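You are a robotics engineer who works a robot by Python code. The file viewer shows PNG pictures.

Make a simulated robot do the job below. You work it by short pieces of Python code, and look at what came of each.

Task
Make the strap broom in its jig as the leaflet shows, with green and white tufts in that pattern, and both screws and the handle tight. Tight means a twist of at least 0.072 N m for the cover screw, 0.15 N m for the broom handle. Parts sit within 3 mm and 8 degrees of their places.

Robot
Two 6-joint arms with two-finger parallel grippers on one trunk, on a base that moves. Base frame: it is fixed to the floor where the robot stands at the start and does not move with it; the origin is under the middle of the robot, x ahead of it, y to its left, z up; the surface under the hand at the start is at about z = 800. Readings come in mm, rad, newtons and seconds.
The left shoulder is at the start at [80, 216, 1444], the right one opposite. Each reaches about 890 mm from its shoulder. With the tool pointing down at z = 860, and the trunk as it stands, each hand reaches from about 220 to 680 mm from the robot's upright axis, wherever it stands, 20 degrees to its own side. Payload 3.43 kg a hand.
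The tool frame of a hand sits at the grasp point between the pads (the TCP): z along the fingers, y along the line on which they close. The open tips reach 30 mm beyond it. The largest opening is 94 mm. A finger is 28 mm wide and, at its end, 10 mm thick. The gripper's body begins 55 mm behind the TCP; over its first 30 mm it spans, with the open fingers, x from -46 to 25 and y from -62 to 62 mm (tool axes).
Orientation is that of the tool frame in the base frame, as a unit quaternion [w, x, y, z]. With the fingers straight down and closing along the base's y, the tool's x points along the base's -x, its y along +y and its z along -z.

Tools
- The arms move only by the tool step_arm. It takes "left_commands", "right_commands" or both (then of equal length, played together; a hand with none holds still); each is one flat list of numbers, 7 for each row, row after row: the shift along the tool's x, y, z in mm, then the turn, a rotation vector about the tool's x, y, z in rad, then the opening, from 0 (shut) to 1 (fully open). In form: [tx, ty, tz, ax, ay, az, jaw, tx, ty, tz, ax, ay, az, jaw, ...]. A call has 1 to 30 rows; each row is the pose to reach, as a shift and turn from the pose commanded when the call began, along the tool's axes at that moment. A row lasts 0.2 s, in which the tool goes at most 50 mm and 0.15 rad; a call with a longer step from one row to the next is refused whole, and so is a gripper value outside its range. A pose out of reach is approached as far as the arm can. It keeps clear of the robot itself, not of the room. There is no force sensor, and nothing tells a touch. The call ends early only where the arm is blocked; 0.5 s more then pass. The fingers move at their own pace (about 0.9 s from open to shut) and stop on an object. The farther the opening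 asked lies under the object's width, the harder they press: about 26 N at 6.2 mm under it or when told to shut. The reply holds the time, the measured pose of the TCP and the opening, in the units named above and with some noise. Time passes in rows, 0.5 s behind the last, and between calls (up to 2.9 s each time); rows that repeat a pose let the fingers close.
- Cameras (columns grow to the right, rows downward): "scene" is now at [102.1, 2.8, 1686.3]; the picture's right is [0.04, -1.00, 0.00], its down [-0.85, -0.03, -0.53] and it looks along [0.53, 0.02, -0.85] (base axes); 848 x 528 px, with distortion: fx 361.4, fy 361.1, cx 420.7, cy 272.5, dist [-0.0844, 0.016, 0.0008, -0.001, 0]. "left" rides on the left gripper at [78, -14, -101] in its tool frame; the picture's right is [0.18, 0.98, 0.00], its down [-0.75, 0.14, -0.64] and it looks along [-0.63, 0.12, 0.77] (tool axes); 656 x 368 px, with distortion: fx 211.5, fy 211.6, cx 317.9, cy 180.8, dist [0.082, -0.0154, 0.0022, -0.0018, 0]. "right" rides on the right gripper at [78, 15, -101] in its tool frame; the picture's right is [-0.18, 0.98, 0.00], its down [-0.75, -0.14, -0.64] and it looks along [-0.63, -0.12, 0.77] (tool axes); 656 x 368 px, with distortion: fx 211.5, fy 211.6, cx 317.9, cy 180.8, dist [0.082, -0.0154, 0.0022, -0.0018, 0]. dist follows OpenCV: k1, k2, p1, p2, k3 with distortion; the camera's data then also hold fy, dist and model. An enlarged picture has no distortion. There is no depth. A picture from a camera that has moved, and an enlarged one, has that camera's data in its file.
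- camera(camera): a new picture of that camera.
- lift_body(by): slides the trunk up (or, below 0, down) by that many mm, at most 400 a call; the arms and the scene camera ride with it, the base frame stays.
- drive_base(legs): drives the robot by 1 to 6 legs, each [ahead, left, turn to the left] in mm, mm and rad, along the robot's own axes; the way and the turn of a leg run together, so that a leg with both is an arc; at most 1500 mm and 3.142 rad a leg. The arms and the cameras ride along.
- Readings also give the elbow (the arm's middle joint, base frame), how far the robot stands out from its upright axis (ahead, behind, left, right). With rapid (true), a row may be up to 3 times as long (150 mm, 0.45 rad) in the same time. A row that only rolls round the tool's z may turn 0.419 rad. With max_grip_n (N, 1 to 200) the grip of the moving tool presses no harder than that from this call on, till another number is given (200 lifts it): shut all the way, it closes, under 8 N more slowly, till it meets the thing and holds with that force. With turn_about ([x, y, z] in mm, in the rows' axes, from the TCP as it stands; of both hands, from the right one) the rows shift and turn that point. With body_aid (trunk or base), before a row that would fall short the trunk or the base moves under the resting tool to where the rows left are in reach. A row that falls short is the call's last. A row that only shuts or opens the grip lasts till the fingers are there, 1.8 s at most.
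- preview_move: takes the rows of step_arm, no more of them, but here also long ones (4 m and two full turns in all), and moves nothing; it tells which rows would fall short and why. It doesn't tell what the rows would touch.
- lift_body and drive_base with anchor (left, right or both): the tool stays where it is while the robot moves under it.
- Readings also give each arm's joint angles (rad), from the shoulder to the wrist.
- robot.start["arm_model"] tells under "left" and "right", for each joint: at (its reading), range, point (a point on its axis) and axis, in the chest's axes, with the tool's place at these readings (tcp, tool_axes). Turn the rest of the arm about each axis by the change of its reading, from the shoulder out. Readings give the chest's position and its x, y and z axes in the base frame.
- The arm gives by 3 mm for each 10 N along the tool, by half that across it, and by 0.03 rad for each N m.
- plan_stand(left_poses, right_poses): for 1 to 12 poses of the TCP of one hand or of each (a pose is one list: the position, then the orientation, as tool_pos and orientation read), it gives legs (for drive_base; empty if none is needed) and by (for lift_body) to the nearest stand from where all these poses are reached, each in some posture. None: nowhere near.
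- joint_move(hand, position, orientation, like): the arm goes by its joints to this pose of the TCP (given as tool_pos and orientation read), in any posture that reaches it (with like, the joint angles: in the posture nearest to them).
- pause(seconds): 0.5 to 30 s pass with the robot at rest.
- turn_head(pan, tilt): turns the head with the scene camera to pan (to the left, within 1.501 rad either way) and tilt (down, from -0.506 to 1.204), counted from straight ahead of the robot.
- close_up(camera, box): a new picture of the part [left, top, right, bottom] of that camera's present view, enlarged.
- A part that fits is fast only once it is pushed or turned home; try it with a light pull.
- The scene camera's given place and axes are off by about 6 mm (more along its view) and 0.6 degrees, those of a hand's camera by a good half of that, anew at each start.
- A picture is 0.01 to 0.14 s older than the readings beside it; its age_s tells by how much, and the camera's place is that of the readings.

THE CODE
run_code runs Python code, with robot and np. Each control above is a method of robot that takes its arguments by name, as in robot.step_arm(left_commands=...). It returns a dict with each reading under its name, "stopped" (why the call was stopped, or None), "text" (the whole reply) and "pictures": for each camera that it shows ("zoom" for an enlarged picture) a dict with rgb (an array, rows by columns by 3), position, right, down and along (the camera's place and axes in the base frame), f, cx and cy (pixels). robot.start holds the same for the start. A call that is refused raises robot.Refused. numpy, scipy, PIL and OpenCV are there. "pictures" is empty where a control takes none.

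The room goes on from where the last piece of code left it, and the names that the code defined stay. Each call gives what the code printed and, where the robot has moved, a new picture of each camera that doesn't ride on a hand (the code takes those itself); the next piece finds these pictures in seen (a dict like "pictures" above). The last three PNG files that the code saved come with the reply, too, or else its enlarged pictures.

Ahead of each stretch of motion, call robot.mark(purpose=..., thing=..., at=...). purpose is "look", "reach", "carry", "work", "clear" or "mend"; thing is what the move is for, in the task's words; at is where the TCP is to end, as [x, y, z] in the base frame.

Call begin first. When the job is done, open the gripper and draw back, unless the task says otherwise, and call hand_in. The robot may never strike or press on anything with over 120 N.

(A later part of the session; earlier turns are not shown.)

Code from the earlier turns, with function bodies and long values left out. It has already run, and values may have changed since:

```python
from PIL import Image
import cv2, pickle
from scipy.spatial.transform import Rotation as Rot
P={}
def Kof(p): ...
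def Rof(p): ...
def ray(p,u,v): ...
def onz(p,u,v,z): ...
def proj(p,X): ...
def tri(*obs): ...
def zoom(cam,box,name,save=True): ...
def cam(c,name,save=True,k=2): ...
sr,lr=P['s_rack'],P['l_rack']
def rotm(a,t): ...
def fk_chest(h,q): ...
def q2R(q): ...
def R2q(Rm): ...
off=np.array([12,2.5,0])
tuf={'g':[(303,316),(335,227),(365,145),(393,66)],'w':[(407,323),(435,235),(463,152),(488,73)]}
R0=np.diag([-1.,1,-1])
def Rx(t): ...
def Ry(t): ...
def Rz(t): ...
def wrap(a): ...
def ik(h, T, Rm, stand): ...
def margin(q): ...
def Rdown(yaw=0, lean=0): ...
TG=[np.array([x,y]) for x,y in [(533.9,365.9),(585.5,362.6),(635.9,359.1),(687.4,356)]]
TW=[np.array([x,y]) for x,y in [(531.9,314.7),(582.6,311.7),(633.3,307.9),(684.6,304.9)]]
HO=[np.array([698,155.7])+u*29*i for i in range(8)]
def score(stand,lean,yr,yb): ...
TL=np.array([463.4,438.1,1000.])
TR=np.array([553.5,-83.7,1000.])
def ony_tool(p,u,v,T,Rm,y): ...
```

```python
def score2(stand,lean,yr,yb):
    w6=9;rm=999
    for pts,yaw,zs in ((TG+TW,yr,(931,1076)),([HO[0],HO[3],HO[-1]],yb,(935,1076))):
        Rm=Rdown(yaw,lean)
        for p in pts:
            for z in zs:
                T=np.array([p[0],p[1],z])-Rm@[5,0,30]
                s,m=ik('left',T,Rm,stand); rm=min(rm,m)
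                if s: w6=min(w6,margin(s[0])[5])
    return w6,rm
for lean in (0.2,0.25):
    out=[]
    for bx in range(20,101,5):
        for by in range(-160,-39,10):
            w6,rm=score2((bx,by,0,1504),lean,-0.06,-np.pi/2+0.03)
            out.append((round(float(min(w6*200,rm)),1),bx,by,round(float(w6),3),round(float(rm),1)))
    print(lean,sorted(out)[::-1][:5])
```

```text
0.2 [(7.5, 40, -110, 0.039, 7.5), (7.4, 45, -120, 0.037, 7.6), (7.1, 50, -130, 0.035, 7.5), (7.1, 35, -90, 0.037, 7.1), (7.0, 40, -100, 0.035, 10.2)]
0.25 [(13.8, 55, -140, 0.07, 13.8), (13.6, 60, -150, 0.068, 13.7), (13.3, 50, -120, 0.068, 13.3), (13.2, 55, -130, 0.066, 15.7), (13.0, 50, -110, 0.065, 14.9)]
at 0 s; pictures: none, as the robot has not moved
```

```python
ST=dict(robot.start); LOG=[]
def upd(r,show=True):
    global ST
    ST={k:v for k,v in r.items() if k!='pictures'}; LOG.append(ST)
    if show:
        print('t',r.get('clock'),'stopped:',r['stopped'])
        for h in ('left','right'):
            print(' ',h,np.array(r[h+'_tool_pos']),r[h+'_orientation'],'w',r[h+'_width'],'q',r[h+'_joint angles'])
        print('  base',r['robot x, y, heading'],'chest',r['chest position'])
    return r
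# remember tool pose with every picture
def tag(p,c):
    p['cam']=c; p['st']=ST; return p
for k,p in P.items():
    c={'s':'scene','l':'left','r':'right'}[k[0]]; tag(p,c)
ST0=ST
def zoom(c,box,name,save=True):
    r=robot.close_up(camera=c,box=[int(round(b)) for b in box]); p=tag(r['pictures']['zoom'],c); P[name]=p
    if save: Image.fromarray(p['rgb']).save(name+'.png')
    return p
def cam(c,name,save=True,k=2):
    r=robot.camera(camera=c); p=tag(r['pictures'][c],c); P[name]=p
    if save:
        im=Image.fromarray(p['rgb']); im.resize((im.width*k,im.height*k),Image.LANCZOS).save(name+'.png')
    return p
robot.mark(purpose='reach',thing='tufts in the rack',at=[513,328,1061])
r=upd(robot.lift_body(by=61))
r=upd(robot.drive_base(legs=[[50,-110,0]]))
print(r['text'])
cam('left','l1');cam('right','r1');cam('scene','s1',False)
for c,n in (('left','l1'),('right','r1'),('left','l0'),('right','r0')):
    p=P[n];s=p['st'];Rm=q2R(s[c+'_orientation']);print(n,Rm.T@(p['position']-np.array(s[c+'_tool_pos'])),np.round(Rot.from_matrix(Rm.T@Rof(p)).as_rotvec()*1000,1))
```

```text
t 1.3 stopped: None
  left [ 463.3  438.  1060.1] [0.0, 0.001, 1.0, 0.0] w 94.1 q [0.525, 0.29, 0.0, 1.707, 0.0, -1.998, -0.525]
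  right [ 554.   -83.6 1060.1] [-0.001, -0.001, 1.0, 0.0] w 94.3 q [-0.272, 0.419, 0.0, 1.511, 0.0, -1.93, 0.272]
  base [-1.1, -1.4, -0.003] chest [-0.6, -0.2, 1504.9]
t 3.2 stopped: None
  left [ 515.6  322.9 1061.1] [-0.001, 0.001, 1.0, 0.001] w 94.1 q [0.525, 0.291, 0.0, 1.709, 0.0, -1.998, -0.525]
  right [ 605.8 -199.3 1060.2] [-0.002, 0.0, 1.0, 0.001] w 94.3 q [-0.272, 0.419, 0.0, 1.511, 0.0, -1.932, 0.272]
  base [48.9, -111.8, -0.001] chest [53.6, -113.3, 1504.0]
clock: 3.2
left_tool_pos: [515.6, 322.9, 1061.1]
left_orientation: [-0.001, 0.001, 1.0, 0.001]
left_width: 94.1
left_joint angles: [0.525, 0.291, 0.0, 1.709, 0.0, -1.998, -0.525]
left_elbow: [247.0, 173.2, 1164.9]
right_tool_pos: [605.8, -199.3, 1060.2]
right_orientation: [-0.002, 0.0, 1.0, 0.001]
right_width: 94.3
right_joint angles: [-0.272, 0.419, 0.0, 1.511, 0.0, -1.932, 0.272]
right_elbow: [303.5, -279.5, 1188.4]
trunk travel left (down, up): [-836.0, 4.0]
robot x, y, heading: [48.9, -111.8, -0.001]
stands out: [602.0, 385.0, 498.0, 365.0]
chest position: [53.6, -113.3, 1504.0]
chest axes: [[1.0, -0.0012, -0.0012], [0.0012, 1.0, 0.0021], [0.0012, -0.0021, 1.0]]
head pan, tilt: [0.037, 1.016]
l1 [ 76.57 -14.35 -99.68] [-581.3 -480.3 1323.6]
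r1 [ 79.5   17.6  -99.05] [-508.2 -610.8 1677. ]
l0 [  77.37  -15.65 -100.7 ] [-580.3 -479.3 1322. ]
r0 [ 76.27  16.75 -99.35] [-507.3 -612.3 1676.6]
at 3 s; pictures: scene, l1.png, r1.png
```

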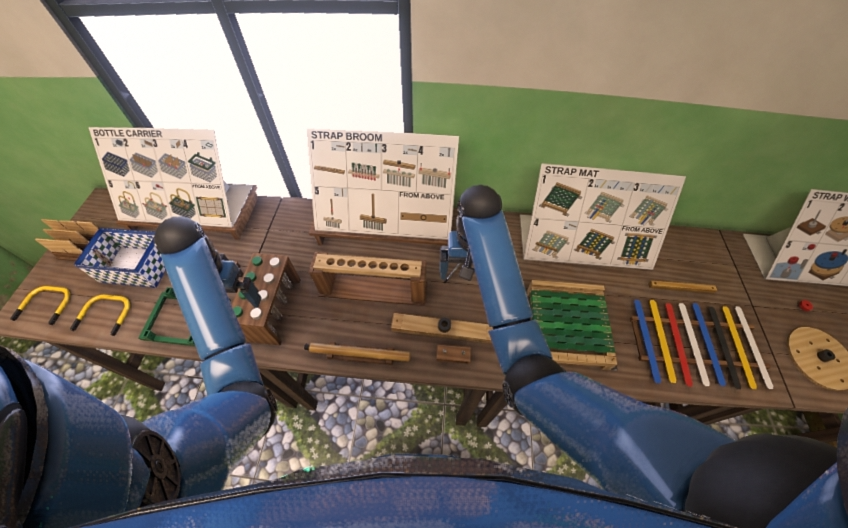

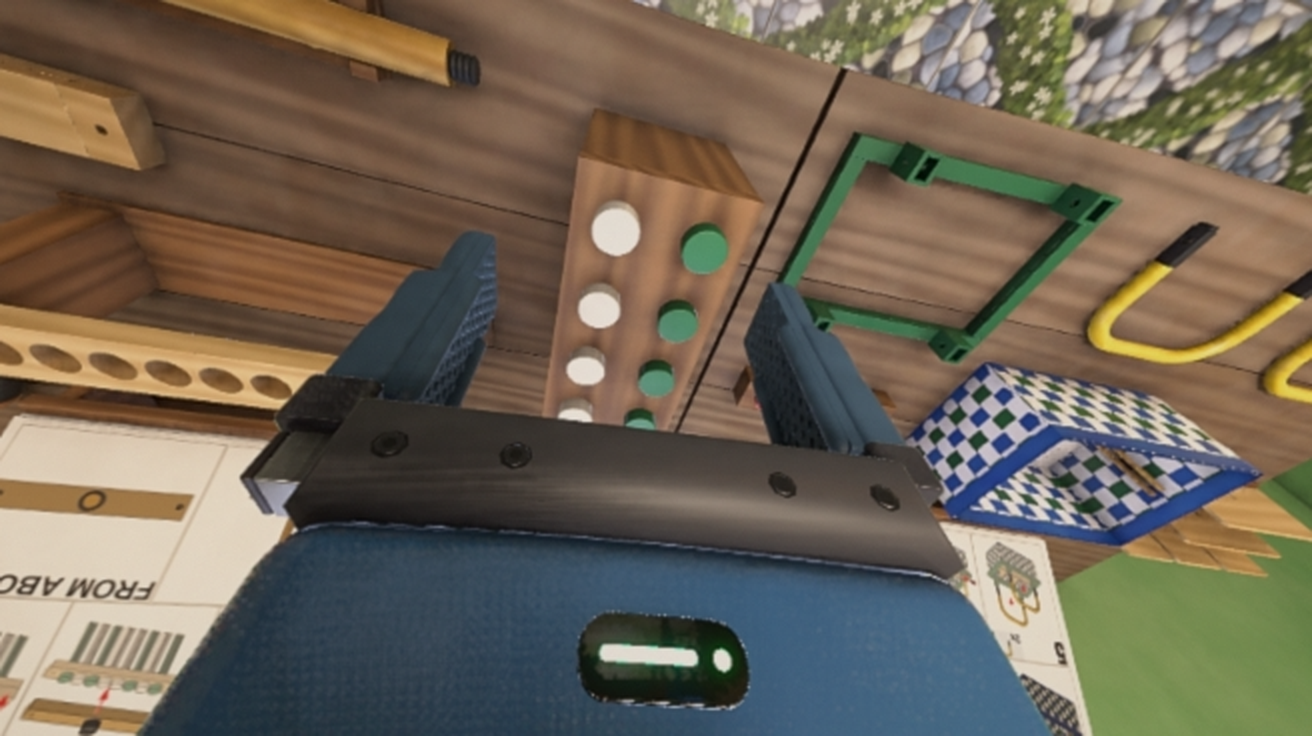

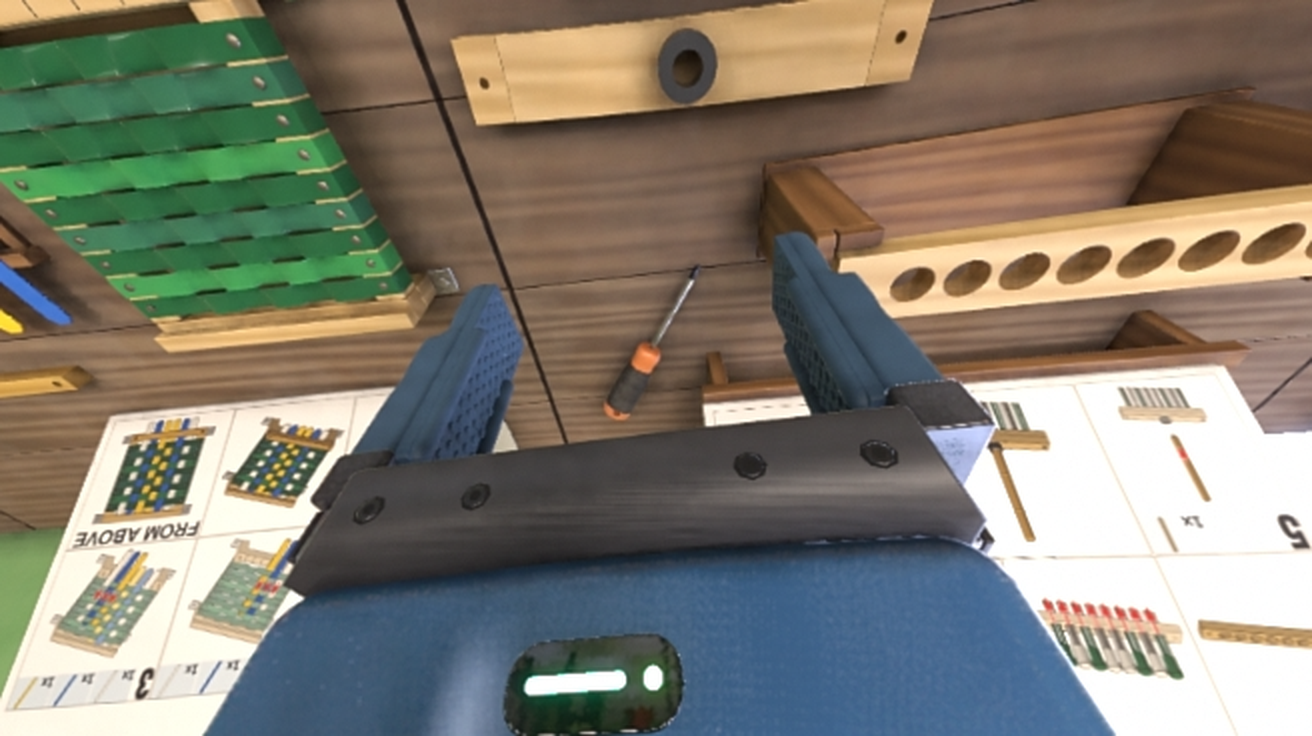

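```python
from scipy.optimize import least_squares
from scipy.ndimage import map_coordinates, gaussian_filter
def zoomat(c,full,X,name,w=None,save=True):
    H,W=full['rgb'].shape[:2]; w=w or W/6+1; h=w*H/W
    uv=proj(full,X); l=np.clip(uv[0]-w/2,0,W-w); t=np.clip(uv[1]-h/2,0,H-h)
    return zoom(c,[l,t,l+w,t+h],name,save)
def rect(p,C,size,res=0.2,ax=(0,-1,0),ay=(-1,0,0)):
    nx,ny=int(size[0]/res),int(size[1]/res)
    gx,gy=np.meshgrid((np.arange(nx)-nx/2)*res,(np.arange(ny)-ny/2)*res)
    X=np.array(C,float)+gx[...,None]*np.array(ax,float)+gy[...,None]*np.array(ay,float)
    uv=proj(p,X.reshape(-1,3)).reshape(ny,nx,2).astype(np.float32)
    return cv2.remap(p['rgb'],uv[...,0],uv[...,1],cv2.INTER_CUBIC)
def fitcircle(p,C,r0,srch=3,fixr=False,ang=None,iters=3):
    C=np.array(C,float); r=r0
    img=gaussian_filter(p['rgb'].astype(float),(0.8,0.8,0)); H,W=img.shape[:2]
    th=np.linspace(0,2*np.pi,90,endpoint=False) if ang is None else np.linspace(ang[0],ang[1],70)
    for it in range(iters):
        s=max(srch/(1+it*1.2),0.5); rr=np.linspace(max(r-s,0.2),r+s,61)
        X=C+np.stack([np.cos(th)[:,None]*rr,np.sin(th)[:,None]*rr,0*th[:,None]*rr],-1)
        uv=proj(p,X.reshape(-1,3)).reshape(len(th),-1,2)
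        v=np.stack([map_coordinates(img[...,k],[uv[...,1],uv[...,0]],order=1,mode='nearest') for k in range(3)],-1)
        g=np.linalg.norm(np.gradient(gaussian_filter(v,(0,2,0)),axis=1),axis=-1)
        j=g.argmax(1); ok=(j>1)&(j<59)&(uv[:,30,0]>1)&(uv[:,30,0]<W-2)&(uv[:,30,1]>1)&(uv[:,30,1]<H-2)
        E=X[np.arange(len(th)),j][ok]
        f=lambda a: np.hypot(E[:,0]-a[0],E[:,1]-a[1])-(r0 if fixr else a[2])
        o=least_squares(f,[C[0],C[1],r],loss='cauchy',f_scale=0.25 if it else 0.6)
        C[:2]=o.x[:2]; r=r0 if fixr else o.x[2]
    return C,r,float(np.mean(np.abs(o.fun)<0.3))*len(E)/len(th)
def overlay(p,circs=(),pts=(),name='ov',k=1):
    im=cv2.resize(p['rgb'],None,fx=k,fy=k,interpolation=cv2.INTER_CUBIC) if k!=1 else p['rgb'].copy()
    th=np.linspace(0,2*np.pi,36,endpoint=False)
    for C,r in circs:
        for uv in proj(p,np.array(C)+np.stack([r*np.cos(th),r*np.sin(th),0*th],-1)):
            cv2.circle(im,tuple(int(a) for a in np.round(((uv+.5)*k-.5)*16)),12,(255,0,0),-1,cv2.LINE_AA,4)
    for X in pts:
        uv=(proj(p,X)+.5)*k-.5
        if np.all(np.abs(uv)<1e4): cv2.drawMarker(im,tuple(int(round(a)) for a in uv),(0,255,255),cv2.MARKER_CROSS,9,1)
    if name: Image.fromarray(im).save(name+'.png')
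    return im
zoomat('left',P['l1'],[555,338,940],'l1_t',w=170)
zoomat('right',P['r1'],[690,20,933],'r1_h',w=240)
zoomat('scene',P['s1'],[680,54,933],'s1_h');
```

```text
at 3 s; pictures: l1_t.png, r1_h.png, s1_h.png
```

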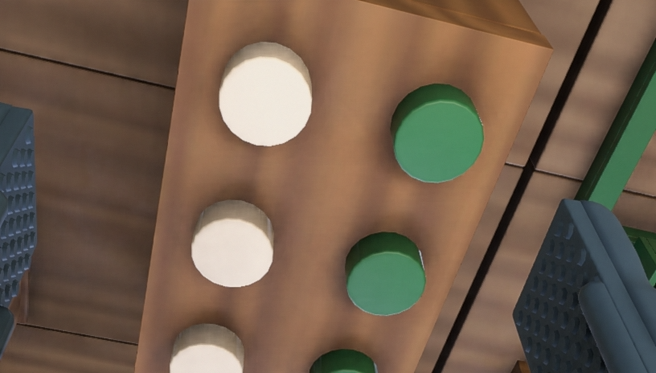

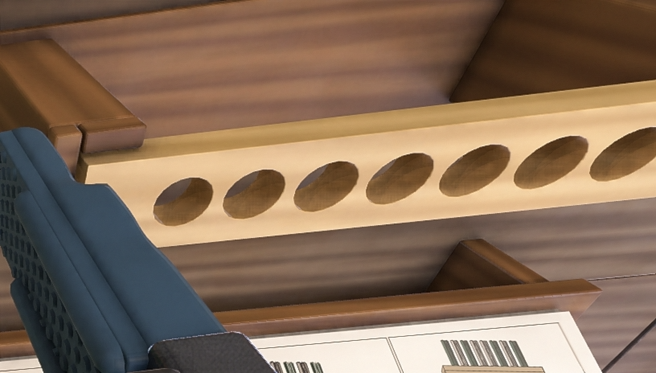

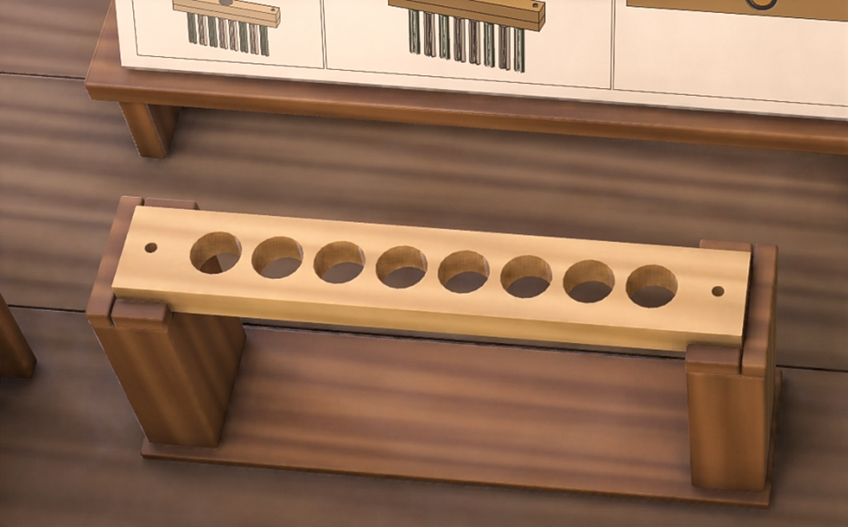

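```python
zoomat('left',P['l1'],[690,40,933],'l1_h',w=200)
zoomat('left',P['l1'],[620,335,940],'l1_t2',w=140,save=False)
zoomat('right',P['r1'],[567,-157,822],'r1_c',w=270)
zoomat('scene',P['s1'],[520,-150,822],'s1_c')
zoomat('scene',P['s1'],[600,330,940],'s1_t',save=False)
OBS=[]  # (picture name, point name, u, v)
def circ_obs(pn,name,uv,z,r0,srch=3,**k):
    p=P[pn]; C,r,qual=fitcircle(p,onz(p,*uv,z),r0,srch,**k); w=proj(p,C)
    global OBS
    OBS=[o for o in OBS if (o[0],o[1])!=(pn,name)]+[(pn,name,float(w[0]),float(w[1]))]
    print(pn,name,C,round(r,2),round(qual,2),np.round(w-uv,1)); return C,r
for i,uv in enumerate([(215,253),(277,258),(339,262),(401,267),(464,272),(526,276),(589,281),(652,286)]): circ_obs('s1_h','h%d'%(i+1),uv,933,12)
circ_obs('s1_h','pL',(151,247.5),933,2.6,1.5);circ_obs('s1_h','pR',(717.5,291),933,2.6,1.5)
for i,uv in enumerate([(190,159),(261,164),(332,170),(403,175),(474,180),(546,186),(618,191)]): circ_obs('s_jig','h%d'%(i+1),uv,933,12)
circ_obs('s_jig','pL',(116.5,153.5),933,2.6,1.5)
for i,uv in zip((8,7,6,5,4,3,2),[(183,202),(254,194),(326,186),(400,178),(475,170),(551,162),(628,154)]): circ_obs('r1_h','h%d'%i,uv,933,12)
for i,uv in zip((1,2),[(440,265.5),(370,271)]): circ_obs('r_jig','h%d'%i,uv,933,12)
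circ_obs('r_jig','pL',(515.5,260.5),933,2.6,1.5)
for i,uv in zip((1,2,3),[(257,276),(178.5,267),(98,257)]): circ_obs('l_jig','h%d'%i,uv,933,12,5)
circ_obs('l_jig','pL',(337.5,286),933,2.6,2)
cs=[]
for n,uv in dict(w1=(266,100),g1=(438,141),w2=(233,251),g2=(386,281)).items(): cs.append(circ_obs('l1_t',n,uv,940,13.5,2.5))
for c in 'gw':
    for i,uv in enumerate(tuf[c]): circ_obs('s_rack',c+str(i+1),(uv[0]-1,uv[1]-2),940,13.5,2.5)
```

```text
s1_h h1 [683.37 152.62 933.  ] 11.78 0.97 [ 0.4 -0.7]
s1_h h2 [681.73 123.77 933.  ] 11.81 0.96 [ 0. -1.]
s1_h h3 [680.09  94.88 933.  ] 11.8 0.99 [-0.1 -0.3]
s1_h h4 [678.43  65.98 933.  ] 11.79 0.97 [ 0.  -0.5]
s1_h h5 [676.82  37.08 933.  ] 11.81 0.97 [-0.6 -0.8]
s1_h h6 [675.17   8.22 933.  ] 11.81 1.0 [-0.2  0. ]
s1_h h7 [673.51 -20.66 933.  ] 11.81 1.0 [-0.6 -0.1]
s1_h h8 [671.83 -49.57 933.  ] 11.8 1.0 [-0.8 -0.2]
s1_h pL [685.09 183.08 933.  ] 2.74 0.99 [-0.5 -0.2]
s1_h pR [670.1  -79.95 933.  ] 2.78 1.0 [ 0.  -0.2]
s_jig h1 [683.64 152.06 933.  ] 11.77 0.98 [ 0.1 -0.2]
s_jig h2 [681.99 123.23 933.  ] 11.78 0.99 [-0.2  0.1]
s_jig h3 [680.34  94.42 933.  ] 11.78 1.0 [-0.3 -0.6]
s_jig h4 [678.7   65.57 933.  ] 11.79 0.99 [-0.2 -0.3]
s_jig h5 [677.    36.73 933.  ] 11.78 0.99 [0.2 0.1]
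s_jig h6 [675.36   7.93 933.  ] 11.78 1.0 [-0.4 -0.5]
s_jig h7 [673.71 -20.91 933.  ] 11.78 1.0 [-0.6 -0.2]
s_jig pL [685.41 182.45 933.  ] 2.81 1.0 [-0.7 -0.3]
r1_h h8 [684.52 -44.99 933.  ] 11.86 1.0 [-0.6  0. ]
r1_h h7 [686.26 -16.04 933.  ] 11.87 0.99 [-0.8  0.4]
r1_h h6 [688.    12.87 933.  ] 11.88 0.93 [-0.7  0.7]
r1_h h5 [689.8   41.82 933.  ] 11.88 0.94 [-1.3  0.9]
r1_h h4 [691.6   70.84 933.  ] 11.9 0.92 [-1.4  1. ]
r1_h h3 [693.36  99.82 933.  ] 11.9 0.96 [-1.2  0.8]
r1_h h2 [695.17 128.85 933.  ] 11.91 0.71 [-0.5  0.6]
r_jig h1 [699.43 156.72 933.  ] 11.83 0.84 [-0.5  0.1]
r_jig h2 [697.56 127.73 933.  ] 11.85 0.88 [-0.5 -0. ]
r_jig pL [701.34 187.2  933.  ] 2.82 0.86 [-0.8 -0.7]
l_jig h1 [697.09 156.17 933.  ] 11.7 0.86 [0.1 0.1]
l_jig h2 [695.78 127.3  933.  ] 11.7 0.79 [ 0.3 -0. ]
l_jig h3 [694.48  98.43 933.  ] 11.7 0.84 [0.1 0.7]
l_jig pL [698.52 186.5  933.  ] 2.7 0.84 [-0.4 -0.6]
l1_t w1 [533.11 315.7  940.  ] 12.85 1.0 [-1.1  2.6]
l1_t g1 [535.85 366.51 940.  ] 12.7 0.99 [0.3 1.7]
l1_t w2 [584.06 313.05 940.  ] 12.8 1.0 [-1.2  2.5]
l1_t g2 [586.7  363.89 940.  ] 12.74 0.92 [-0.1  3.3]
s_rack g1 [524.24 365.83 940.  ] 12.95 0.86 [-2.8 -2.3]
s_rack g2 [575.62 362.6  940.  ] 12.98 0.84 [-2.9 -1.8]
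s_rack g3 [626.8  359.35 940.  ] 12.94 0.8 [-3.  -2.8]
s_rack g4 [677.88 355.99 940.  ] 12.89 0.69 [-2.5 -1.9]
s_rack w1 [521.1  314.03 940.  ] 13.04 0.92 [-2.2 -0.3]
s_rack w2 [572.44 310.76 940.  ] 13.03 0.92 [-1.3 -1.3]
s_rack w3 [623.68 307.5  940.  ] 13.06 0.87 [-2.2 -1.8]
s_rack w4 [674.77 304.28 940.  ] 13.06 0.87 [-1.8 -1.4]
at 3 s; pictures: l1_h.png, r1_c.png, s1_c.png
```

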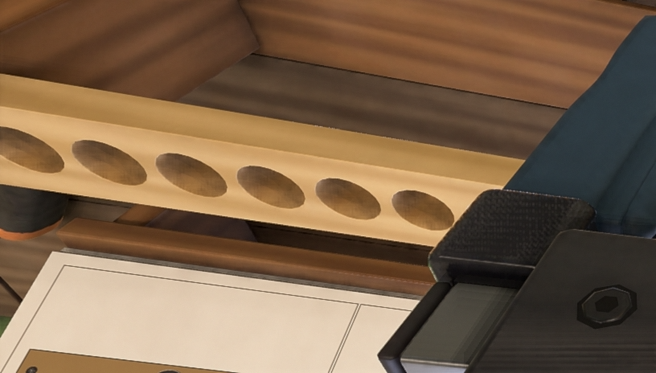

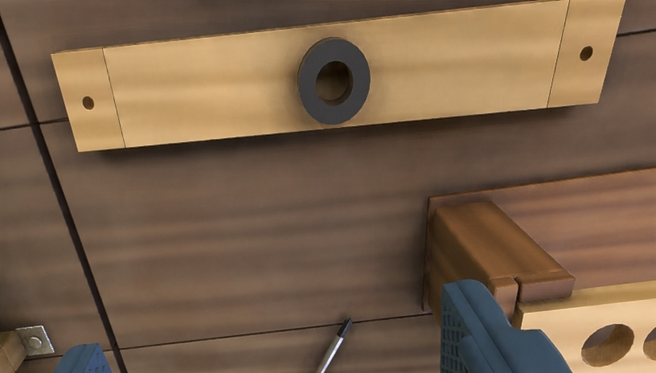

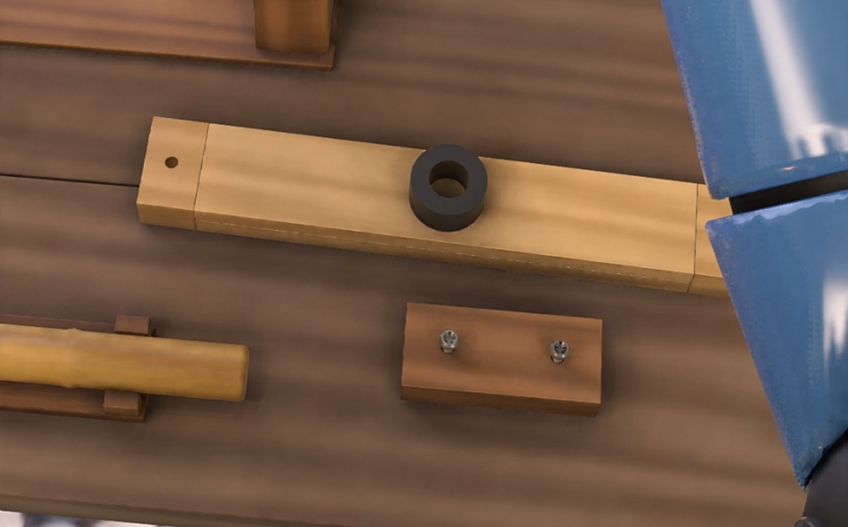

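```python
for i,uv in zip((3,4,5,6,7),[(423,210),(348,199),(271,187),(191,174),(109,162)]): circ_obs('l1_h','h%d'%i,uv,933,11.8,4)
ZC=822
circ_obs('r1_c','cL',(586,53),ZC,2.8,1.5);circ_obs('r1_c','cR',(88,103),ZC,2.8,1.5);circ_obs('r1_c','sock',(335,82),840,9,2)
circ_obs('r_cover','cL',(600,175),ZC,2.8,1.5);circ_obs('r_cover','cR',(67.5,218),ZC,2.8,1.5);circ_obs('r_cover','sock',(319,213),840,9,2)
circ_obs('s1_c','cL',(171.5,162),ZC,2.8,1.5);circ_obs('s1_c','sock',(448,179),840,9,2)
circ_obs('s_cover','cL',(91,168),ZC,2.8,1.5);circ_obs('s_cover','cR',(724,245),ZC,2.8,1.5)
for n,X in dict(w3=[634.5,310,940],g3=[637.5,361,940]).items(): circ_obs('l1_t2',n,proj(P['l1_t2'],X),940,12.8,2.5,ang=(-2.0,2.0))
def pobs(pn,name,u,v):
    global OBS
    OBS=[o for o in OBS if (o[0],o[1])!=(pn,name)]+[(pn,name,float(u),float(v))]
pobs('r_screws','s1',399.5,187);pobs('r_screws','s2',177,222);pobs('s1_c','s1',449,339);pobs('s1_c','s2',560,349)
pobs('r_drv','dtip',294,112);pobs('r1_c','dtip',350,319.5)
pobs('s_rack','rk1',447,391);pobs('l_rack','rk1',139,149);pobs('s_rack','rk2',238,374);pobs('l_rack','rk2',459,210);pobs('l1_t','rk2',552,48.5)
pobs('s_rack','rb1',510,504);pobs('l_rack','rb1',298,25)
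def mountnom(c):
    sg=-1 if c=='left' else 1; ph=0.1856*sg; t=np.radians(39.95)
    Rm=Rz(ph)@np.array([[0,1,0],[-np.cos(t),0,-np.sin(t)],[-np.sin(t),0,np.cos(t)]]).T
    return np.array([78,14.5*sg,-101.]),Rm
for c,n in (('left','l1'),('right','r1'),('left','l0'),('right','r0')):
    p=P[n];s=p['st'];Rm=q2R(s[c+'_orientation']);print(n,np.round(Rot.from_matrix(Rm.T@Rof(p)@mountnom(c)[1].T).as_rotvec()*1000,1))
def ex(v): return Rot.from_rotvec(v).as_matrix()
def lg(M): return Rot.from_matrix(M).as_rotvec()
def carrier(p):
    c=p['cam']
    if c=='scene': return np.array(p['position'],float),Rof(p)
    s=p['st']; t0,Rn=mountnom(c); Ra=q2R(s[c+'_orientation']); Rb=Rof(p)@Rn.T
    Rm=Ra@ex(0.5*lg(Ra.T@Rb)); Tb=np.array(p['position'])-Rm@t0
    return 0.88*np.array(s[c+'_tool_pos'])+0.12*Tb,Rm
MC={c:np.zeros(6) for c in ('left','right','scene')}; VC={}; PT={}
def vkey(p): return (p['cam'],p['st']['clock'])
def campose(p,mc=None,vc=None,car=None):
    c=p['cam']; T,Rm=car or carrier(p); mc=MC[c] if mc is None else mc; vc=VC.get(vkey(p),np.zeros(6)) if vc is None else vc
    T=T+vc[:3]; Rm=ex(vc[3:]/1000)@Rm
    t0,Rn=(np.zeros(3),np.eye(3)) if c=='scene' else mountnom(c)
    return T+Rm@(t0+mc[:3]), Rm@ex(mc[3:]/1000)@Rn
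def cal(p):
    if isinstance(p,str): p=P[p]
    o,Rm=campose(p); q=dict(p); q.update(position=o,right=Rm[:,0],down=Rm[:,1],along=Rm[:,2]); return q
def toolpose(p):
    if isinstance(p,str): p=P[p]
    T,Rm=carrier(p); vc=VC.get(vkey(p),np.zeros(6)); return T+vc[:3],ex(vc[3:]/1000)@Rm
def normuv(p,u,v):
    K,d=Kof(p); return cv2.undistortPointsIter(np.array([[[u,v]]],float),K,d,None,None,(3,100,1e-9))[0,0]
FING=[('l_f1',(14,-47.1,30),(333,47)),('l_f1',(-14,-47.1,30),(336,182)),('l_f2',(14,47.1,30),(257,41)),('l_f2',(-14,47.1,30),(208,153)),('r_f1',(14,47.1,30),(229,48)),('r_f1',(-14,47.1,30),(226,186))]
SIG={}
def BA(extra=None,show=True):
    cnt={}
    for o in OBS: cnt.setdefault(o[1],set()).add(vkey(P[o[0]]))
    names=sorted(n for n in cnt if len(cnt[n])>1); obs=[o for o in OBS if o[1] in names]
    views=sorted({vkey(P[o[0]]) for o in obs}); rep={vkey(P[o[0]]):P[o[0]] for o in obs}; cars={v:carrier(rep[v]) for v in views}
    for n in names:
        if n not in PT: PT[n]=tri(*[(cal(o[0]),o[2],o[3]) for o in obs if o[1]==n])[0]
    nuv=np.array([normuv(P[o[0]],o[2],o[3]) for o in obs]); vi=np.array([views.index(vkey(P[o[0]])) for o in obs]); pi=np.array([names.index(o[1]) for o in obs])
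    sg=np.array([SIG.get(o[1],0.15 if o[1][0] in 'hpc' or o[1]=='sock' else 0.35) for o in obs])
    fn=[(P[n]['cam'],np.array(X,float),normuv(P[n],*uv)) for n,X,uv in FING]
    cs=['left','right','scene']
    x0=np.concatenate([MC[c] for c in cs]+[VC.get(v,np.zeros(6)) for v in views]+[PT[n] for n in names])
    def un(x): return {c:x[6*i:6*i+6] for i,c in enumerate(cs)},x[18:18+6*len(views)].reshape(-1,6),x[18+6*len(views):].reshape(-1,3)
    def f(x,full=True):
        mc,vc,X=un(x); ps=[campose(rep[v],mc[v[0]],vc[i],cars[v]) for i,v in enumerate(views)]
        O=np.array([a[0] for a in ps])[vi]; Rs=np.array([a[1] for a in ps])[vi]
        c=np.einsum('ni,nij->nj',X[pi]-O,Rs); e=(c[:,:2]-nuv*c[:,2:])
        if not full: return e
        e=e/np.hypot(sg,c[:,2]*0.0003)[:,None]; e=e/np.sqrt(np.sqrt(1+(e/3)**2))
        r=[e.ravel()]
        for k in cs: r.append(mc[k]/(np.array([2.2]*3+[4]*3) if k!='scene' else np.array([4,4,6,7,7,7])))
        for i,v in enumerate(views): r.append(vc[i]/(np.array([.4]*3+[1.0]*3) if v[0]!='scene' else np.array([1]*3+[1.2]*3)))
        for k,Xt,n in fn:
            t0,Rn=mountnom(k); cc=(Xt-t0-mc[k][:3])@(ex(mc[k][3:]/1000)@Rn); r.append((cc[:2]-n*cc[2])/0.7)
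        d=dict(zip(names,X))
        if extra: r.append(np.array(extra(d),float))
        return np.concatenate(r)
    o=least_squares(f,x0); mc,vc,X=un(o.x)
    for c in cs: MC[c]=mc[c].copy()
    for i,v in enumerate(views): VC[v]=vc[i].copy()
    for n,a in zip(names,X): PT[n]=a.copy()
    e=f(o.x,False); cov=np.linalg.inv(o.jac.T@o.jac); sd=np.sqrt(np.diag(cov))
    print('cost',round(2*o.cost,1),'dof',len(o.fun)-len(o.x),'rms',e.std().round(3))
    for i,c in enumerate(cs): print(c,MC[c],'sd',sd[6*i:6*i+6])
    if show:
        for v in views: print(v,VC[v])
        for j,n in enumerate(names): print(n,PT[n],sd[18+6*len(views)+3*j:][:3])
    for ob,ee in zip(obs,e):
        if np.linalg.norm(ee)>0.7: print('  big',ob[:2],ee)
def extra(d):
    r=[]
    hs=[n for n in d if n[0]=='h' and n[1:].isdigit()]+[n for n in ('pL','pR') if n in d]
    r+=[(d[n][2]-d['h4'][2])/0.1 for n in hs if n!='h4']
    ts=[n for n in d if n[0] in 'gw' and len(n)==2]
    r+=[(d[n][2]-d['w1'][2])/0.2 for n in ts if n!='w1']
    r+=[(d['cL'][2]-d['cR'][2])/0.1,(np.linalg.norm(d['cL']-d['cR'])-np.linalg.norm(d['pL']-d['pR']))/0.1]
    r+=list((d['rk1']-d['rb1'])[:2]/1.0)
    return r
BA(extra)
```

```text
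l1_h h3 [694.27  98.84 933.  ] 11.77 0.83 [0.1 0.4]
l1_h h4 [692.9   70.04 933.  ] 11.77 0.94 [ 0.1 -0. ]
l1_h h5 [691.56  41.22 933.  ] 11.75 0.94 [-0.1  0.3]
l1_h h6 [690.19  12.4  933.  ] 11.74 0.94 [0.5 1.2]
l1_h h7 [688.79 -16.48 933.  ] 11.77 0.94 [0.5 0.7]
r1_c cL [578.51 -25.44 822.  ] 3.04 0.92 [-0.1  0. ]
r1_c cR [ 551.4  -286.83  822.  ] 2.99 0.93 [-0.2 -0.4]
r1_c sock [ 565.25 -156.21  840.  ] 9.34 0.98 [-1.   1.4]
r_cover cL [580.94 -26.21 822.  ] 3.01 0.99 [-0.1 -0.1]
r_cover cR [ 553.76 -286.97  822.  ] 2.99 0.94 [-0.1 -0.1]
r_cover sock [ 568.12 -157.52  840.  ] 9.31 0.94 [-0.9  0.5]
s1_c cL [564.81 -30.05 822.  ] 3.0 1.0 [-0.4  0. ]
s1_c sock [ 552.87 -161.34  840.  ] 9.28 0.93 [ 0.5 -0.4]
s_cover cL [565.35 -30.41 822.  ] 3.0 0.99 [-0.7 -0.2]
s_cover cR [ 538.81 -292.18  822.  ] 3.03 1.0 [-1.  -0.3]
l1_t2 w3 [634.9  310.42 940.  ] 12.85 0.97 [1.3 1.2]
l1_t2 g3 [637.7  361.32 940.  ] 12.65 0.81 [0.9 0.6]
l1 [-0.9  0.2 -1.7]
r1 [-0.7 -2.5  0.4]
l0 [-0.2  1.2 -3.4]
r0 [ 0.7 -2.7  0.6]
Traceback (most recent call last):
  File "code17", line 95, in <module>
    BA(extra)
    ~~^^^^^^^
  File "code17", line 74, in BA
    o=least_squares(f,x0); mc,vc,X=un(o.x)
  File "code17", line 72, in f
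    if extra: r.append(np.array(extra(d),float))
                                ~~~~~^^^
  File "code17", line 92, in extra
    r+=[(d['cL'][2]-d['cR'][2])/0.1,(np.linalg.norm(d['cL']-d['cR'])-np.linalg.norm(d['pL']-d['pR']))/0.1]
                                                                                            ~^^^^^^
KeyError: 'pR'
at 3 s; pictures: none, as the robot has not moved
```

```python
def extra(d):
    r=[]
    hs=[n for n in d if n[0]=='h' and n[1:].isdigit()]+[n for n in ('pL','pR') if n in d]
    r+=[(d[n][2]-d['h4'][2])/0.1 for n in hs if n!='h4']
    ts=[n for n in d if n[0] in 'gw' and len(n)==2]
    r+=[(d[n][2]-d['w1'][2])/0.2 for n in ts if n!='w1']
    r+=[(d['cL'][2]-d['cR'][2])/0.1,(np.linalg.norm(d['cL']-d['cR'])-2*np.linalg.norm(d['pL']-(d['h4']+d['h5'])/2))/0.2]
    r+=list((d['rk1']-d['rb1'])[:2]/1.0)
    return r
BA(extra)
```

```text
cost 14.1 dof 99 rms 0.057
left [ 0.77  1.47 -1.73 -3.45  0.12  4.26] sd [0.63 0.47 0.84 1.6  2.67 1.84]
right [ 0.17 -0.09  0.56  2.02  0.08 -2.01] sd [0.79 0.53 1.05 1.27 3.08 1.83]
scene [-2.41 -2.18  4.46  9.37  0.93 -1.21] sd [2.42 2.57 1.74 2.85 2.6  1.68]
('left', 0.0) [-0.13  0.05 -0.04 -0.27 -0.01  0.4 ]
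('left', 3.2) [ 0.13 -0.06  0.06  0.4   0.04 -0.65]
('right', 0.0) [-0.1  -0.03  0.04 -0.24  0.09 -0.05]
('right', 3.2) [ 0.07  0.02 -0.06  0.11 -0.1   0.18]
('scene', 0.0) [-0.1   0.23  0.11  0.08 -0.02  0.08]
('scene', 3.2) [ 0.28 -0.07 -0.14 -0.12 -0.26 -0.07]
cL [579.04 -28.29 821.17] [0.91 0.55 1.14]
cR [ 552.51 -290.96  821.16] [1.13 0.8  1.14]
dtip [ 718.96 -160.72  800.4 ] [1.41 0.79 1.76]
g1 [536.15 369.04 939.04] [0.84 0.68 1.34]
g2 [587.95 366.08 939.04] [0.98 0.69 1.34]
g3 [639.79 363.13 939.04] [1.13 0.71 1.33]
h1 [696.95 155.08 932.92] [0.76 0.54 1.02]
h2 [695.32 126.14 932.91] [0.76 0.54 1.02]
h3 [693.71  97.2  932.91] [0.76 0.54 1.03]
h4 [692.06  68.24 932.92] [0.76 0.53 1.02]
h5 [690.42  39.27 932.91] [0.77 0.54 1.02]
h6 [688.75  10.33 932.91] [0.78 0.55 1.02]
h7 [687.08 -18.64 932.93] [0.8  0.57 1.03]
h8 [685.45 -47.61 932.92] [0.81 0.58 1.02]
pL [698.72 185.54 932.91] [0.76 0.54 1.02]
rb1 [502.95 294.07 795.55] [0.81 0.56 1.29]
rk1 [502.53 293.27 926.21] [0.7  0.54 1.01]
rk2 [508.15 396.54 925.73] [0.79 0.54 1.18]
s1 [ 493.37 -160.85  827.72] [1.03 0.76 1.9 ]
s2 [ 490.68 -210.99  827.3 ] [1.07 0.86 1.69]
sock [ 565.88 -159.7   841.33] [0.97 0.63 1.22]
w1 [533.01 317.21 939.03] [0.8  0.57 1.32]
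w2 [584.84 314.21 939.03] [0.94 0.58 1.33]
w3 [636.6  311.21 939.02] [1.08 0.6  1.33]
at 3 s; pictures: none, as the robot has not moved
```

```python
CMD={}
def sync(h,T=None,Rm=None):
    CMD[h]=[np.array(ST[h+'_tool_pos'],float) if T is None else T,q2R(ST[h+'_orientation']) if Rm is None else Rm]
sync('left',*toolpose('l1'));sync('right',*toolpose('r1')); JAW={'left':1.,'right':1.}
def W(p,R=None,v=42,b=25,j=None,hold=0): return dict(p=np.array(p,float),R=R,v=v,b=b,j=j,hold=hold)
def plan(h,wps,ref=(0,0,0),acc=16,wmax=0.135,start=None,j0=None):
    """waypoints for the tool point ref; v mm/row, b blend radius, j jaw (mm) reached at that waypoint. gives list of (T,R,jaw)"""
    ref=np.array(ref,float); T0,Rc=start or CMD[h]
    ps=[T0+Rc@ref];Rs=[Rc];js=[JAW[h] if j0 is None else j0]
    for w in wps: ps.append(w['p']);Rs.append(Rs[-1] if w['R'] is None else w['R']);js.append(js[-1] if w['j'] is None else w['j']/94.)
    n=len(wps); rv=[lg(Rs[i].T@Rs[i+1]) for i in range(n)]
    ln=[max(np.linalg.norm(ps[i+1]-ps[i]),np.linalg.norm(rv[i])*60,1e-6) for i in range(n)]
    def at(i,t): return ps[i]+t*(ps[i+1]-ps[i]),Rs[i]@ex(t*rv[i]),js[i]+t*(js[i+1]-js[i])
    D=[];cut=[0]+[min(wps[i]['b'],ln[i]*.5,ln[i+1]*.5) for i in range(n-1)]+[0]
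    for i in range(n):
        a,b=cut[i]/ln[i],1-cut[i+1]/ln[i]
        for t in np.linspace(a,b,max(int(ln[i]*(b-a)/1.0),3)): D.append(at(i,t)+(wps[i]['v'],))
        if i<n-1 and cut[i+1]>0:
            A=at(i,b);B=at(i+1,0);C=at(i+1,cut[i+1]/ln[i+1]);ra,rc=lg(B[1].T@A[1]),lg(B[1].T@C[1])
            for t in np.linspace(0,1,max(int(2*cut[i+1]),5))[1:-1]:
                k=((1-t)**2,2*t*(1-t),t*t)
                D.append((k[0]*A[0]+k[1]*B[0]+k[2]*C[0],B[1]@ex(k[0]*ra+k[2]*rc),k[0]*A[2]+k[1]*B[2]+k[2]*C[2],(1-t)*wps[i]['v']+t*wps[i+1]['v']))
    Ts=np.array([d[0]-d[1]@ref for d in D]);RR=Rot.from_matrix(np.array([d[1] for d in D]));J=np.array([d[2] for d in D]);V=np.array([d[3] for d in D],float)
    dl=np.maximum(np.linalg.norm(np.diff(Ts,axis=0),axis=1),np.linalg.norm(np.diff([d[0] for d in D],axis=0),axis=1));da=(RR[:-1].inv()*RR[1:]).magnitude()
    keep=np.r_[True,(dl+da)>1e-9];Ts,RR,J,V=Ts[keep],RR[keep],J[keep],V[keep];dl,da=dl[keep[1:]],da[keep[1:]]
    ds=np.maximum(dl,da*200); vm=np.minimum(V[1:]*ds/np.maximum(dl,1e-9),wmax*ds/np.maximum(da,1e-9)); v=np.r_[0,np.minimum(vm[:-1],vm[1:]),0]
    for i in range(1,len(v)): v[i]=min(v[i],np.sqrt(v[i-1]**2+2*acc*ds[i-1]))
    for i in range(len(v)-2,-1,-1): v[i]=min(v[i],np.sqrt(v[i+1]**2+2*acc*ds[i]))
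    tt=np.r_[0,np.cumsum(2*ds/(v[:-1]+v[1:]))]; N=int(np.ceil(tt[-1]-1e-6)); out=[]
    for t in np.linspace(0,tt[-1],N+1)[1:]:
        i=min(np.searchsorted(tt,t,side='right')-1,len(ds)-1); f=(t-tt[i])/(tt[i+1]-tt[i])
        out.append((Ts[i]+f*(Ts[i+1]-Ts[i]),RR[i].as_matrix()@ex(f*(RR[i].inv()*RR[i+1]).as_rotvec()),J[i]+f*(J[i+1]-J[i])))
    return out
def rows(h,seq,start=None):
    T0,Rc=start or CMD[h]; out=[]; prev=np.zeros(3)
    for T,Rm,j in seq:
        v=lg(Rc.T@Rm); a=np.linalg.norm(v)
        if a>1e-6:
            alt=v*(1-2*np.pi/a)
            if np.linalg.norm(alt-prev)<np.linalg.norm(v-prev): v=alt
        prev=v; out+=[round(float(x),3) for x in Rc.T@(T-T0)]+[round(float(x),5) for x in v]+[round(float(np.clip(j,0,1)),4)]
    return out
def stand():
    c=ST['chest position']; return (c[0],c[1],np.arctan2(ST['chest axes'][0][1],ST['chest axes'][0][0]),c[2])
def check(h,seq,st=None,q0=None,show=True):
    q=np.array(ST[h+'_joint angles'] if q0 is None else q0); mm=np.full(7,9.);rm=999;jump=0
    for T,Rm,j in seq:
        s,m=ik(h,T,Rm,st or stand()); rm=min(rm,m)
        if not s: continue
        qn=min(s,key=lambda a:np.abs(a-q).sum()); jump=max(jump,np.abs(qn-q).max()); q=qn; mm=np.minimum(mm,margin(q))
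    if show: print(h,len(seq),'rows; reach margin',round(rm,1),'joint margins',mm,'max jump',round(jump,2),'end q',q)
    return min(mm.min()*200,rm),q
def run(left=None,right=None,show=True,**kw):
    S={h:list(s) for h,s in (('left',left),('right',right)) if s}; n=max(len(s) for s in S.values())
    for h in S: S[h]+=[S[h][-1]]*(n-len(S[h]))
    k=int(np.ceil(n/30)); cuts=np.linspace(0,n,k+1).round().astype(int)
    for a,b in zip(cuts[:-1],cuts[1:]):
        r=robot.step_arm(**{h+'_commands':rows(h,S[h][a:b]) for h in S},**kw); upd(r,False)
        for h in S: CMD[h]=[S[h][b-1][0].copy(),S[h][b-1][1].copy()]; JAW[h]=S[h][b-1][2]
        if r['stopped']: print('STOPPED',r['text']); raise RuntimeError('stopped')
    if show:
        for h in S: print('t',r['clock'],h,np.array(r[h+'_tool_pos']),'err',np.array(r[h+'_tool_pos'])-CMD[h][0],'rot mrad',lg(q2R(r[h+'_orientation'])@CMD[h][1].T)*1000,'w',r[h+'_width'],'q',np.array(r[h+'_joint angles']),'cz',r['chest position'][2])
    return r
def jawrow(h,mm,n=1): return [(CMD[h][0],CMD[h][1],mm/94.)]*n
def mark(purpose,thing,seq): robot.mark(purpose=purpose,thing=thing,at=[round(float(x),1) for x in seq[-1][0]])
# collar height
p=cal('l1_t')
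for z in (925,926,927,928): print(z,fitcircle(p,[*PT['w1'][:2],z],13,1.5,fixr=True,ang=(np.pi-1.0,np.pi+1.0)),fitcircle(p,[*PT['g1'][:2],z],13,1.5,fixr=True,ang=(np.pi-.6,np.pi+1.3)))
print(fitcircle(p,PT['w1'],13,1.5),fitcircle(p,PT['g1'],13,1.5))
LEAN=0.25; REF=np.array([5,0,30.]); RR_=Rdown(-0.06,LEAN); RB_=Rdown(-np.pi/2-0.02,LEAN)
g=PT['g1']
seq=plan('left',[W([g[0],g[1],975],RR_,j=42,b=15),W([g[0],g[1],952],v=15)],REF); check('left',seq)
print(robot.preview_move(left_commands=rows('left',seq))['text'])
```

```text
925 (array([533.7, 317.4, 925. ]), 13, 0.9428571428571428) (array([536.77, 369.47, 925.  ]), 13, 1.0)
926 (array([533.37, 317.37, 926.  ]), 13, 0.9571428571428572) (array([536.41, 369.23, 926.  ]), 13, 1.0)
927 (array([533.02, 317.32, 927.  ]), 13, 0.9857142857142858) (array([536.06, 368.99, 927.  ]), 13, 1.0)
928 (array([532.69, 317.29, 928.  ]), 13, 0.9857142857142858) (array([535.7 , 368.76, 928.  ]), 13, 1.0)
(array([532.93, 317.23, 939.03]), np.float64(13.082823212568485), 1.0) (array([536.11, 368.96, 939.04]), np.float64(12.946275777714378), 0.9777777777777777)
left 6 rows; reach margin 136.7 joint margins [1.21 1.39 9.   0.86 2.7  0.03 2.3 ] max jump 0.14 end q [ 0.66  0.24  0.    1.51  0.16 -1.56 -0.7 ]
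every row is in reach
at 3 s; pictures: scene
```

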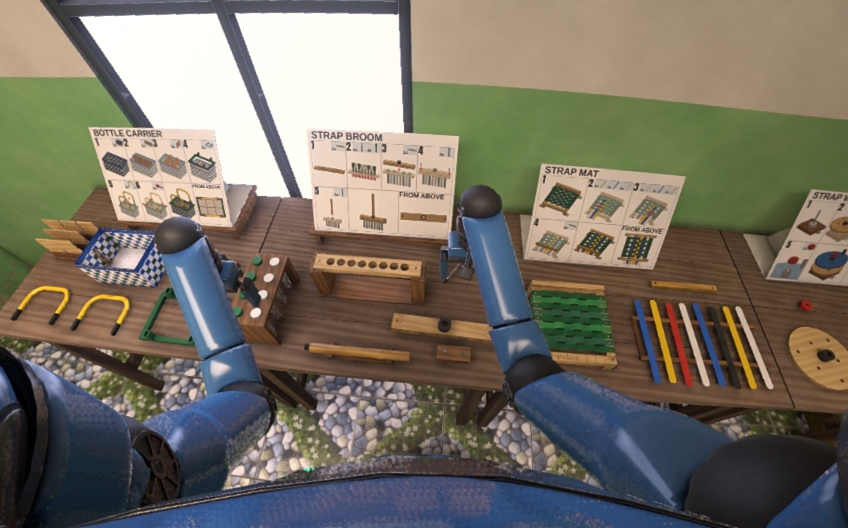

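```python
mark('reach','green tuft',seq); run(left=seq)
cam('left','l2'); zoomat('left',P['l2'],PT['g1'],'l2_t',w=240)
p=cal('l2_t'); cs=[]
for n in ('g1','w1','g2'):
    C,r,ql=fitcircle(p,PT[n],13,2.5); print(n,C,C-PT[n],r,ql); cs.append((C,r))
overlay(p,cs,name='l2_t',k=2);
```

```text
t 5.5 left [533.3 371.8 982.5] err [-0.27  2.61  0.2 ] rot mrad [-4.33  3.41 -1.03] w 41.5 q [ 0.65  0.25  0.    1.5   0.16 -1.56 -0.7 ] cz 1504.8
g1 [537.76 369.19 939.04] [1.61 0.15 0.  ] 13.000938288767117 0.8888888888888888
w1 [534.51 317.24 939.03] [1.5  0.02 0.  ] 13.096400196488561 0.9333333333333333
g2 [589.81 365.97 939.04] [ 1.85 -0.1   0.  ] 12.89126031869687 0.8666666666666667
at 6 s; pictures: scene, l2.png, l2_t.png
```

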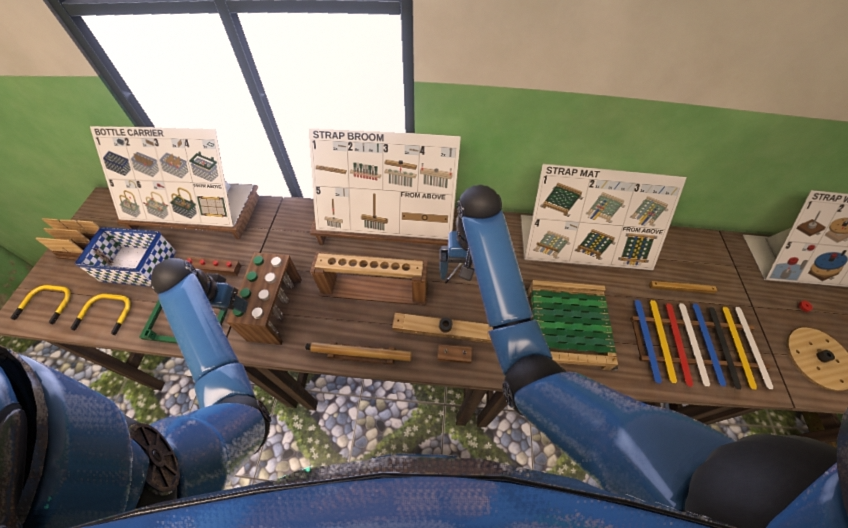

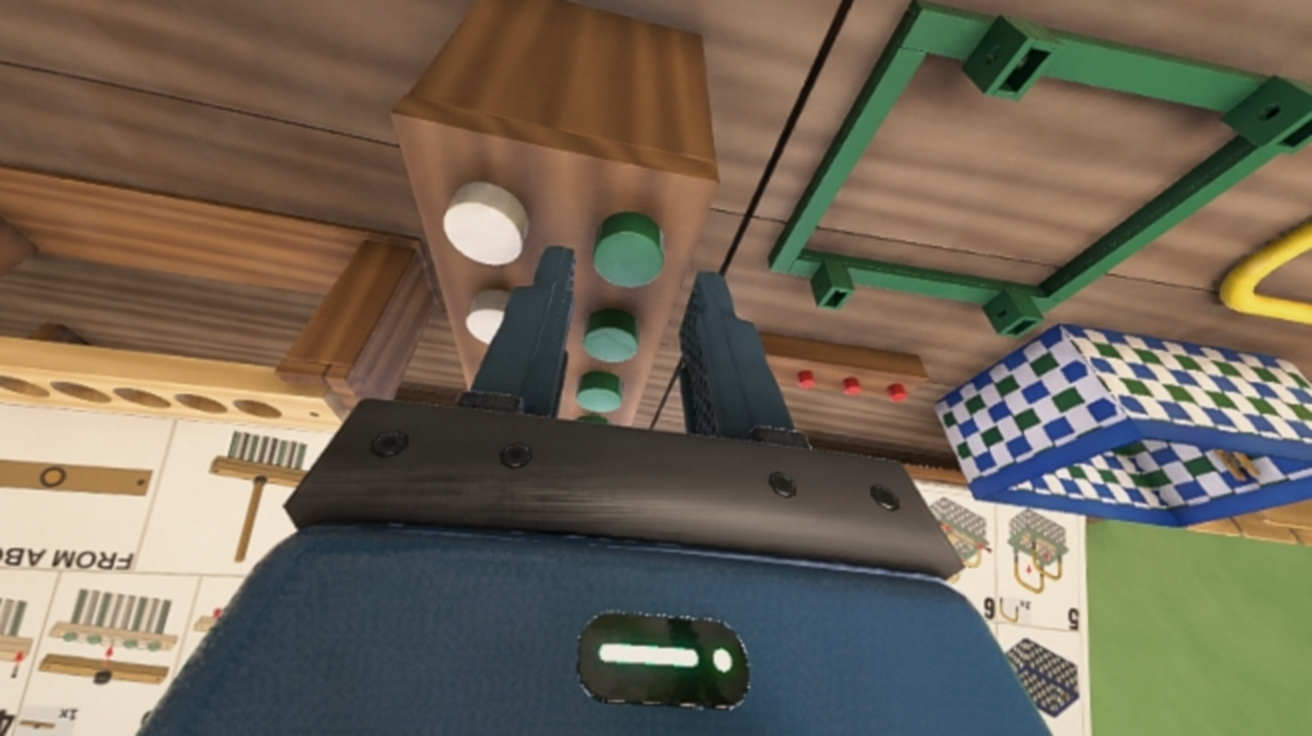

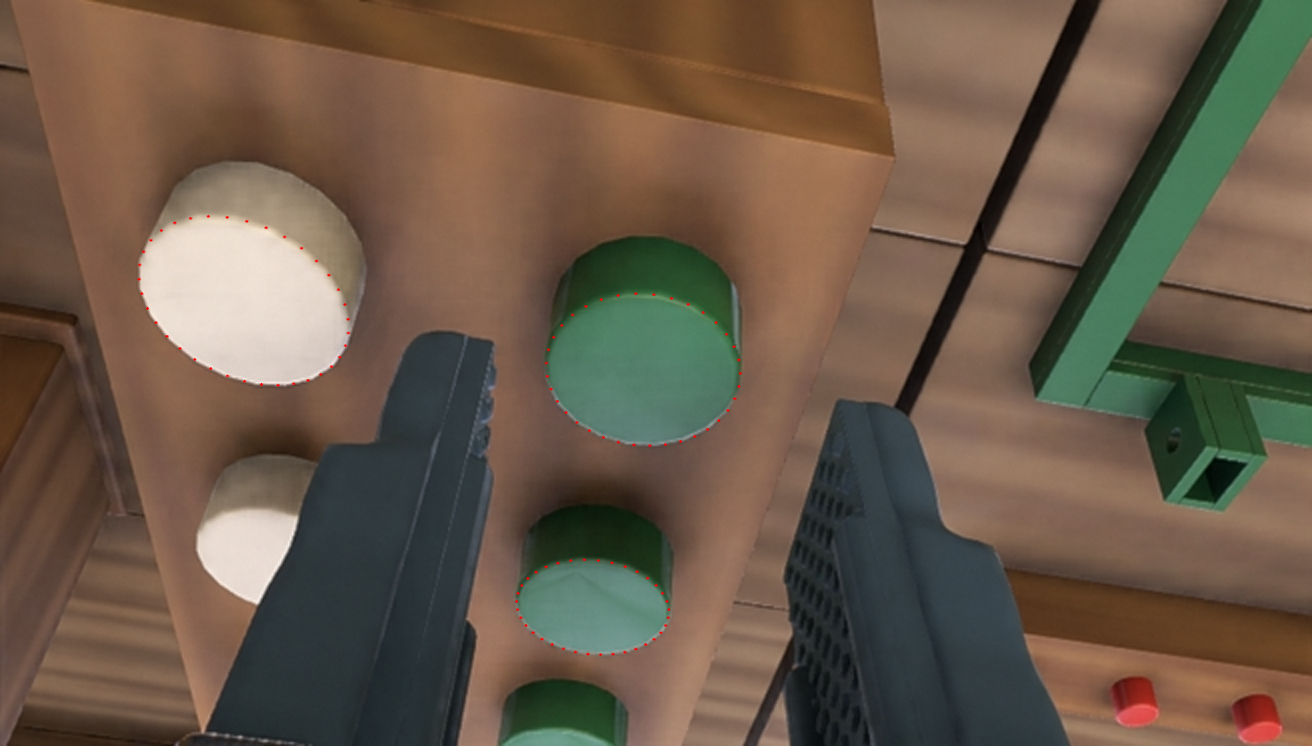

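```python
for n,(C,r) in zip(('g1','w1','g2'),cs): pobs('l2_t',n,*proj(p,C))
pobs('l2_t','rk2',893/2-.25,155/2-.25)
BA(extra,False); print({n:PT[n] for n in ('g1','w1','g2','h8','h1','rk2')})
def Enow(h,pic=None):
    T,Rm=toolpose(pic) if pic else (np.array(ST[h+'_tool_pos']),q2R(ST[h+'_orientation']))
    return np.r_[T-CMD[h][0],lg(Rm@CMD[h][1].T)*1000]
def WE(p,R,E,ref,**k):
    Rc=ex(-E[3:]/1000)@R; ref=np.array(ref,float)
    return W(np.array(p,float)-R@ref-E[:3]+Rc@ref,Rc,**k)
ER=Enow('left','l2'); print(ER)
```

```text
cost 19.6 dof 107 rms 0.064
left [ 1.27  1.39 -2.17 -3.64 -1.02  4.6 ] sd [0.58 0.46 0.82 1.57 2.52 1.78]
right [ 0.52 -0.17 -0.08  1.93 -0.5  -1.54] sd [0.76 0.53 0.98 1.27 3.06 1.82]
scene [-2.41 -2.17  3.79  9.67  1.03 -0.76] sd [2.42 2.57 1.7  2.84 2.59 1.66]
{'g1': array([536.21, 369.02, 939.77]), 'w1': array([533.03, 317.24, 939.77]), 'g2': array([588.02, 365.94, 939.79]), 'h8': array([685.26, -47.75, 933.73]), 'h1': array([696.87, 154.93, 933.74]), 'rk2': array([508.23, 396.44, 926.55])}
[-0.72  2.56 -0.16 -3.58  3.85  0.81]
at 6 s; pictures: none, as the robot has not moved
```

```python
g=PT['g1']; ZG=931.4
seq=plan('left',[WE([g[0],g[1],ZG],RR_,ER,REF,v=12)],REF); seq+=[(seq[-1][0],seq[-1][1],0.)]
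mark('reach','green tuft',seq); run(left=seq)
cam('left','l3',False); zoomat('left',P['l3'],PT['g1'],'l3_t',w=160)
p=cal('l3_t');C,r,ql=fitcircle(p,PT['g1'],13,2.5);T,Rm=toolpose(p);print(C,r,ql,'top in tool',Rm.T@(C-T)); print(Enow('left','l3'))
```

```text
t 7.1 left [532.2 369.8 962.8] err [-2.15  3.19  0.93] rot mrad [-6.42 -0.99  1.97] w 25.3 q [ 0.65  0.24  0.    1.45  0.17 -1.49 -0.7 ] cz 1504.8
[535.63 369.5  939.77] 12.949424183313164 0.6555555555555556 top in tool [ 2.37 -0.26 23.39]
[-1.95  3.14  0.77 -5.99 -1.29  1.61]
at 7 s; pictures: scene, l3_t.png
```

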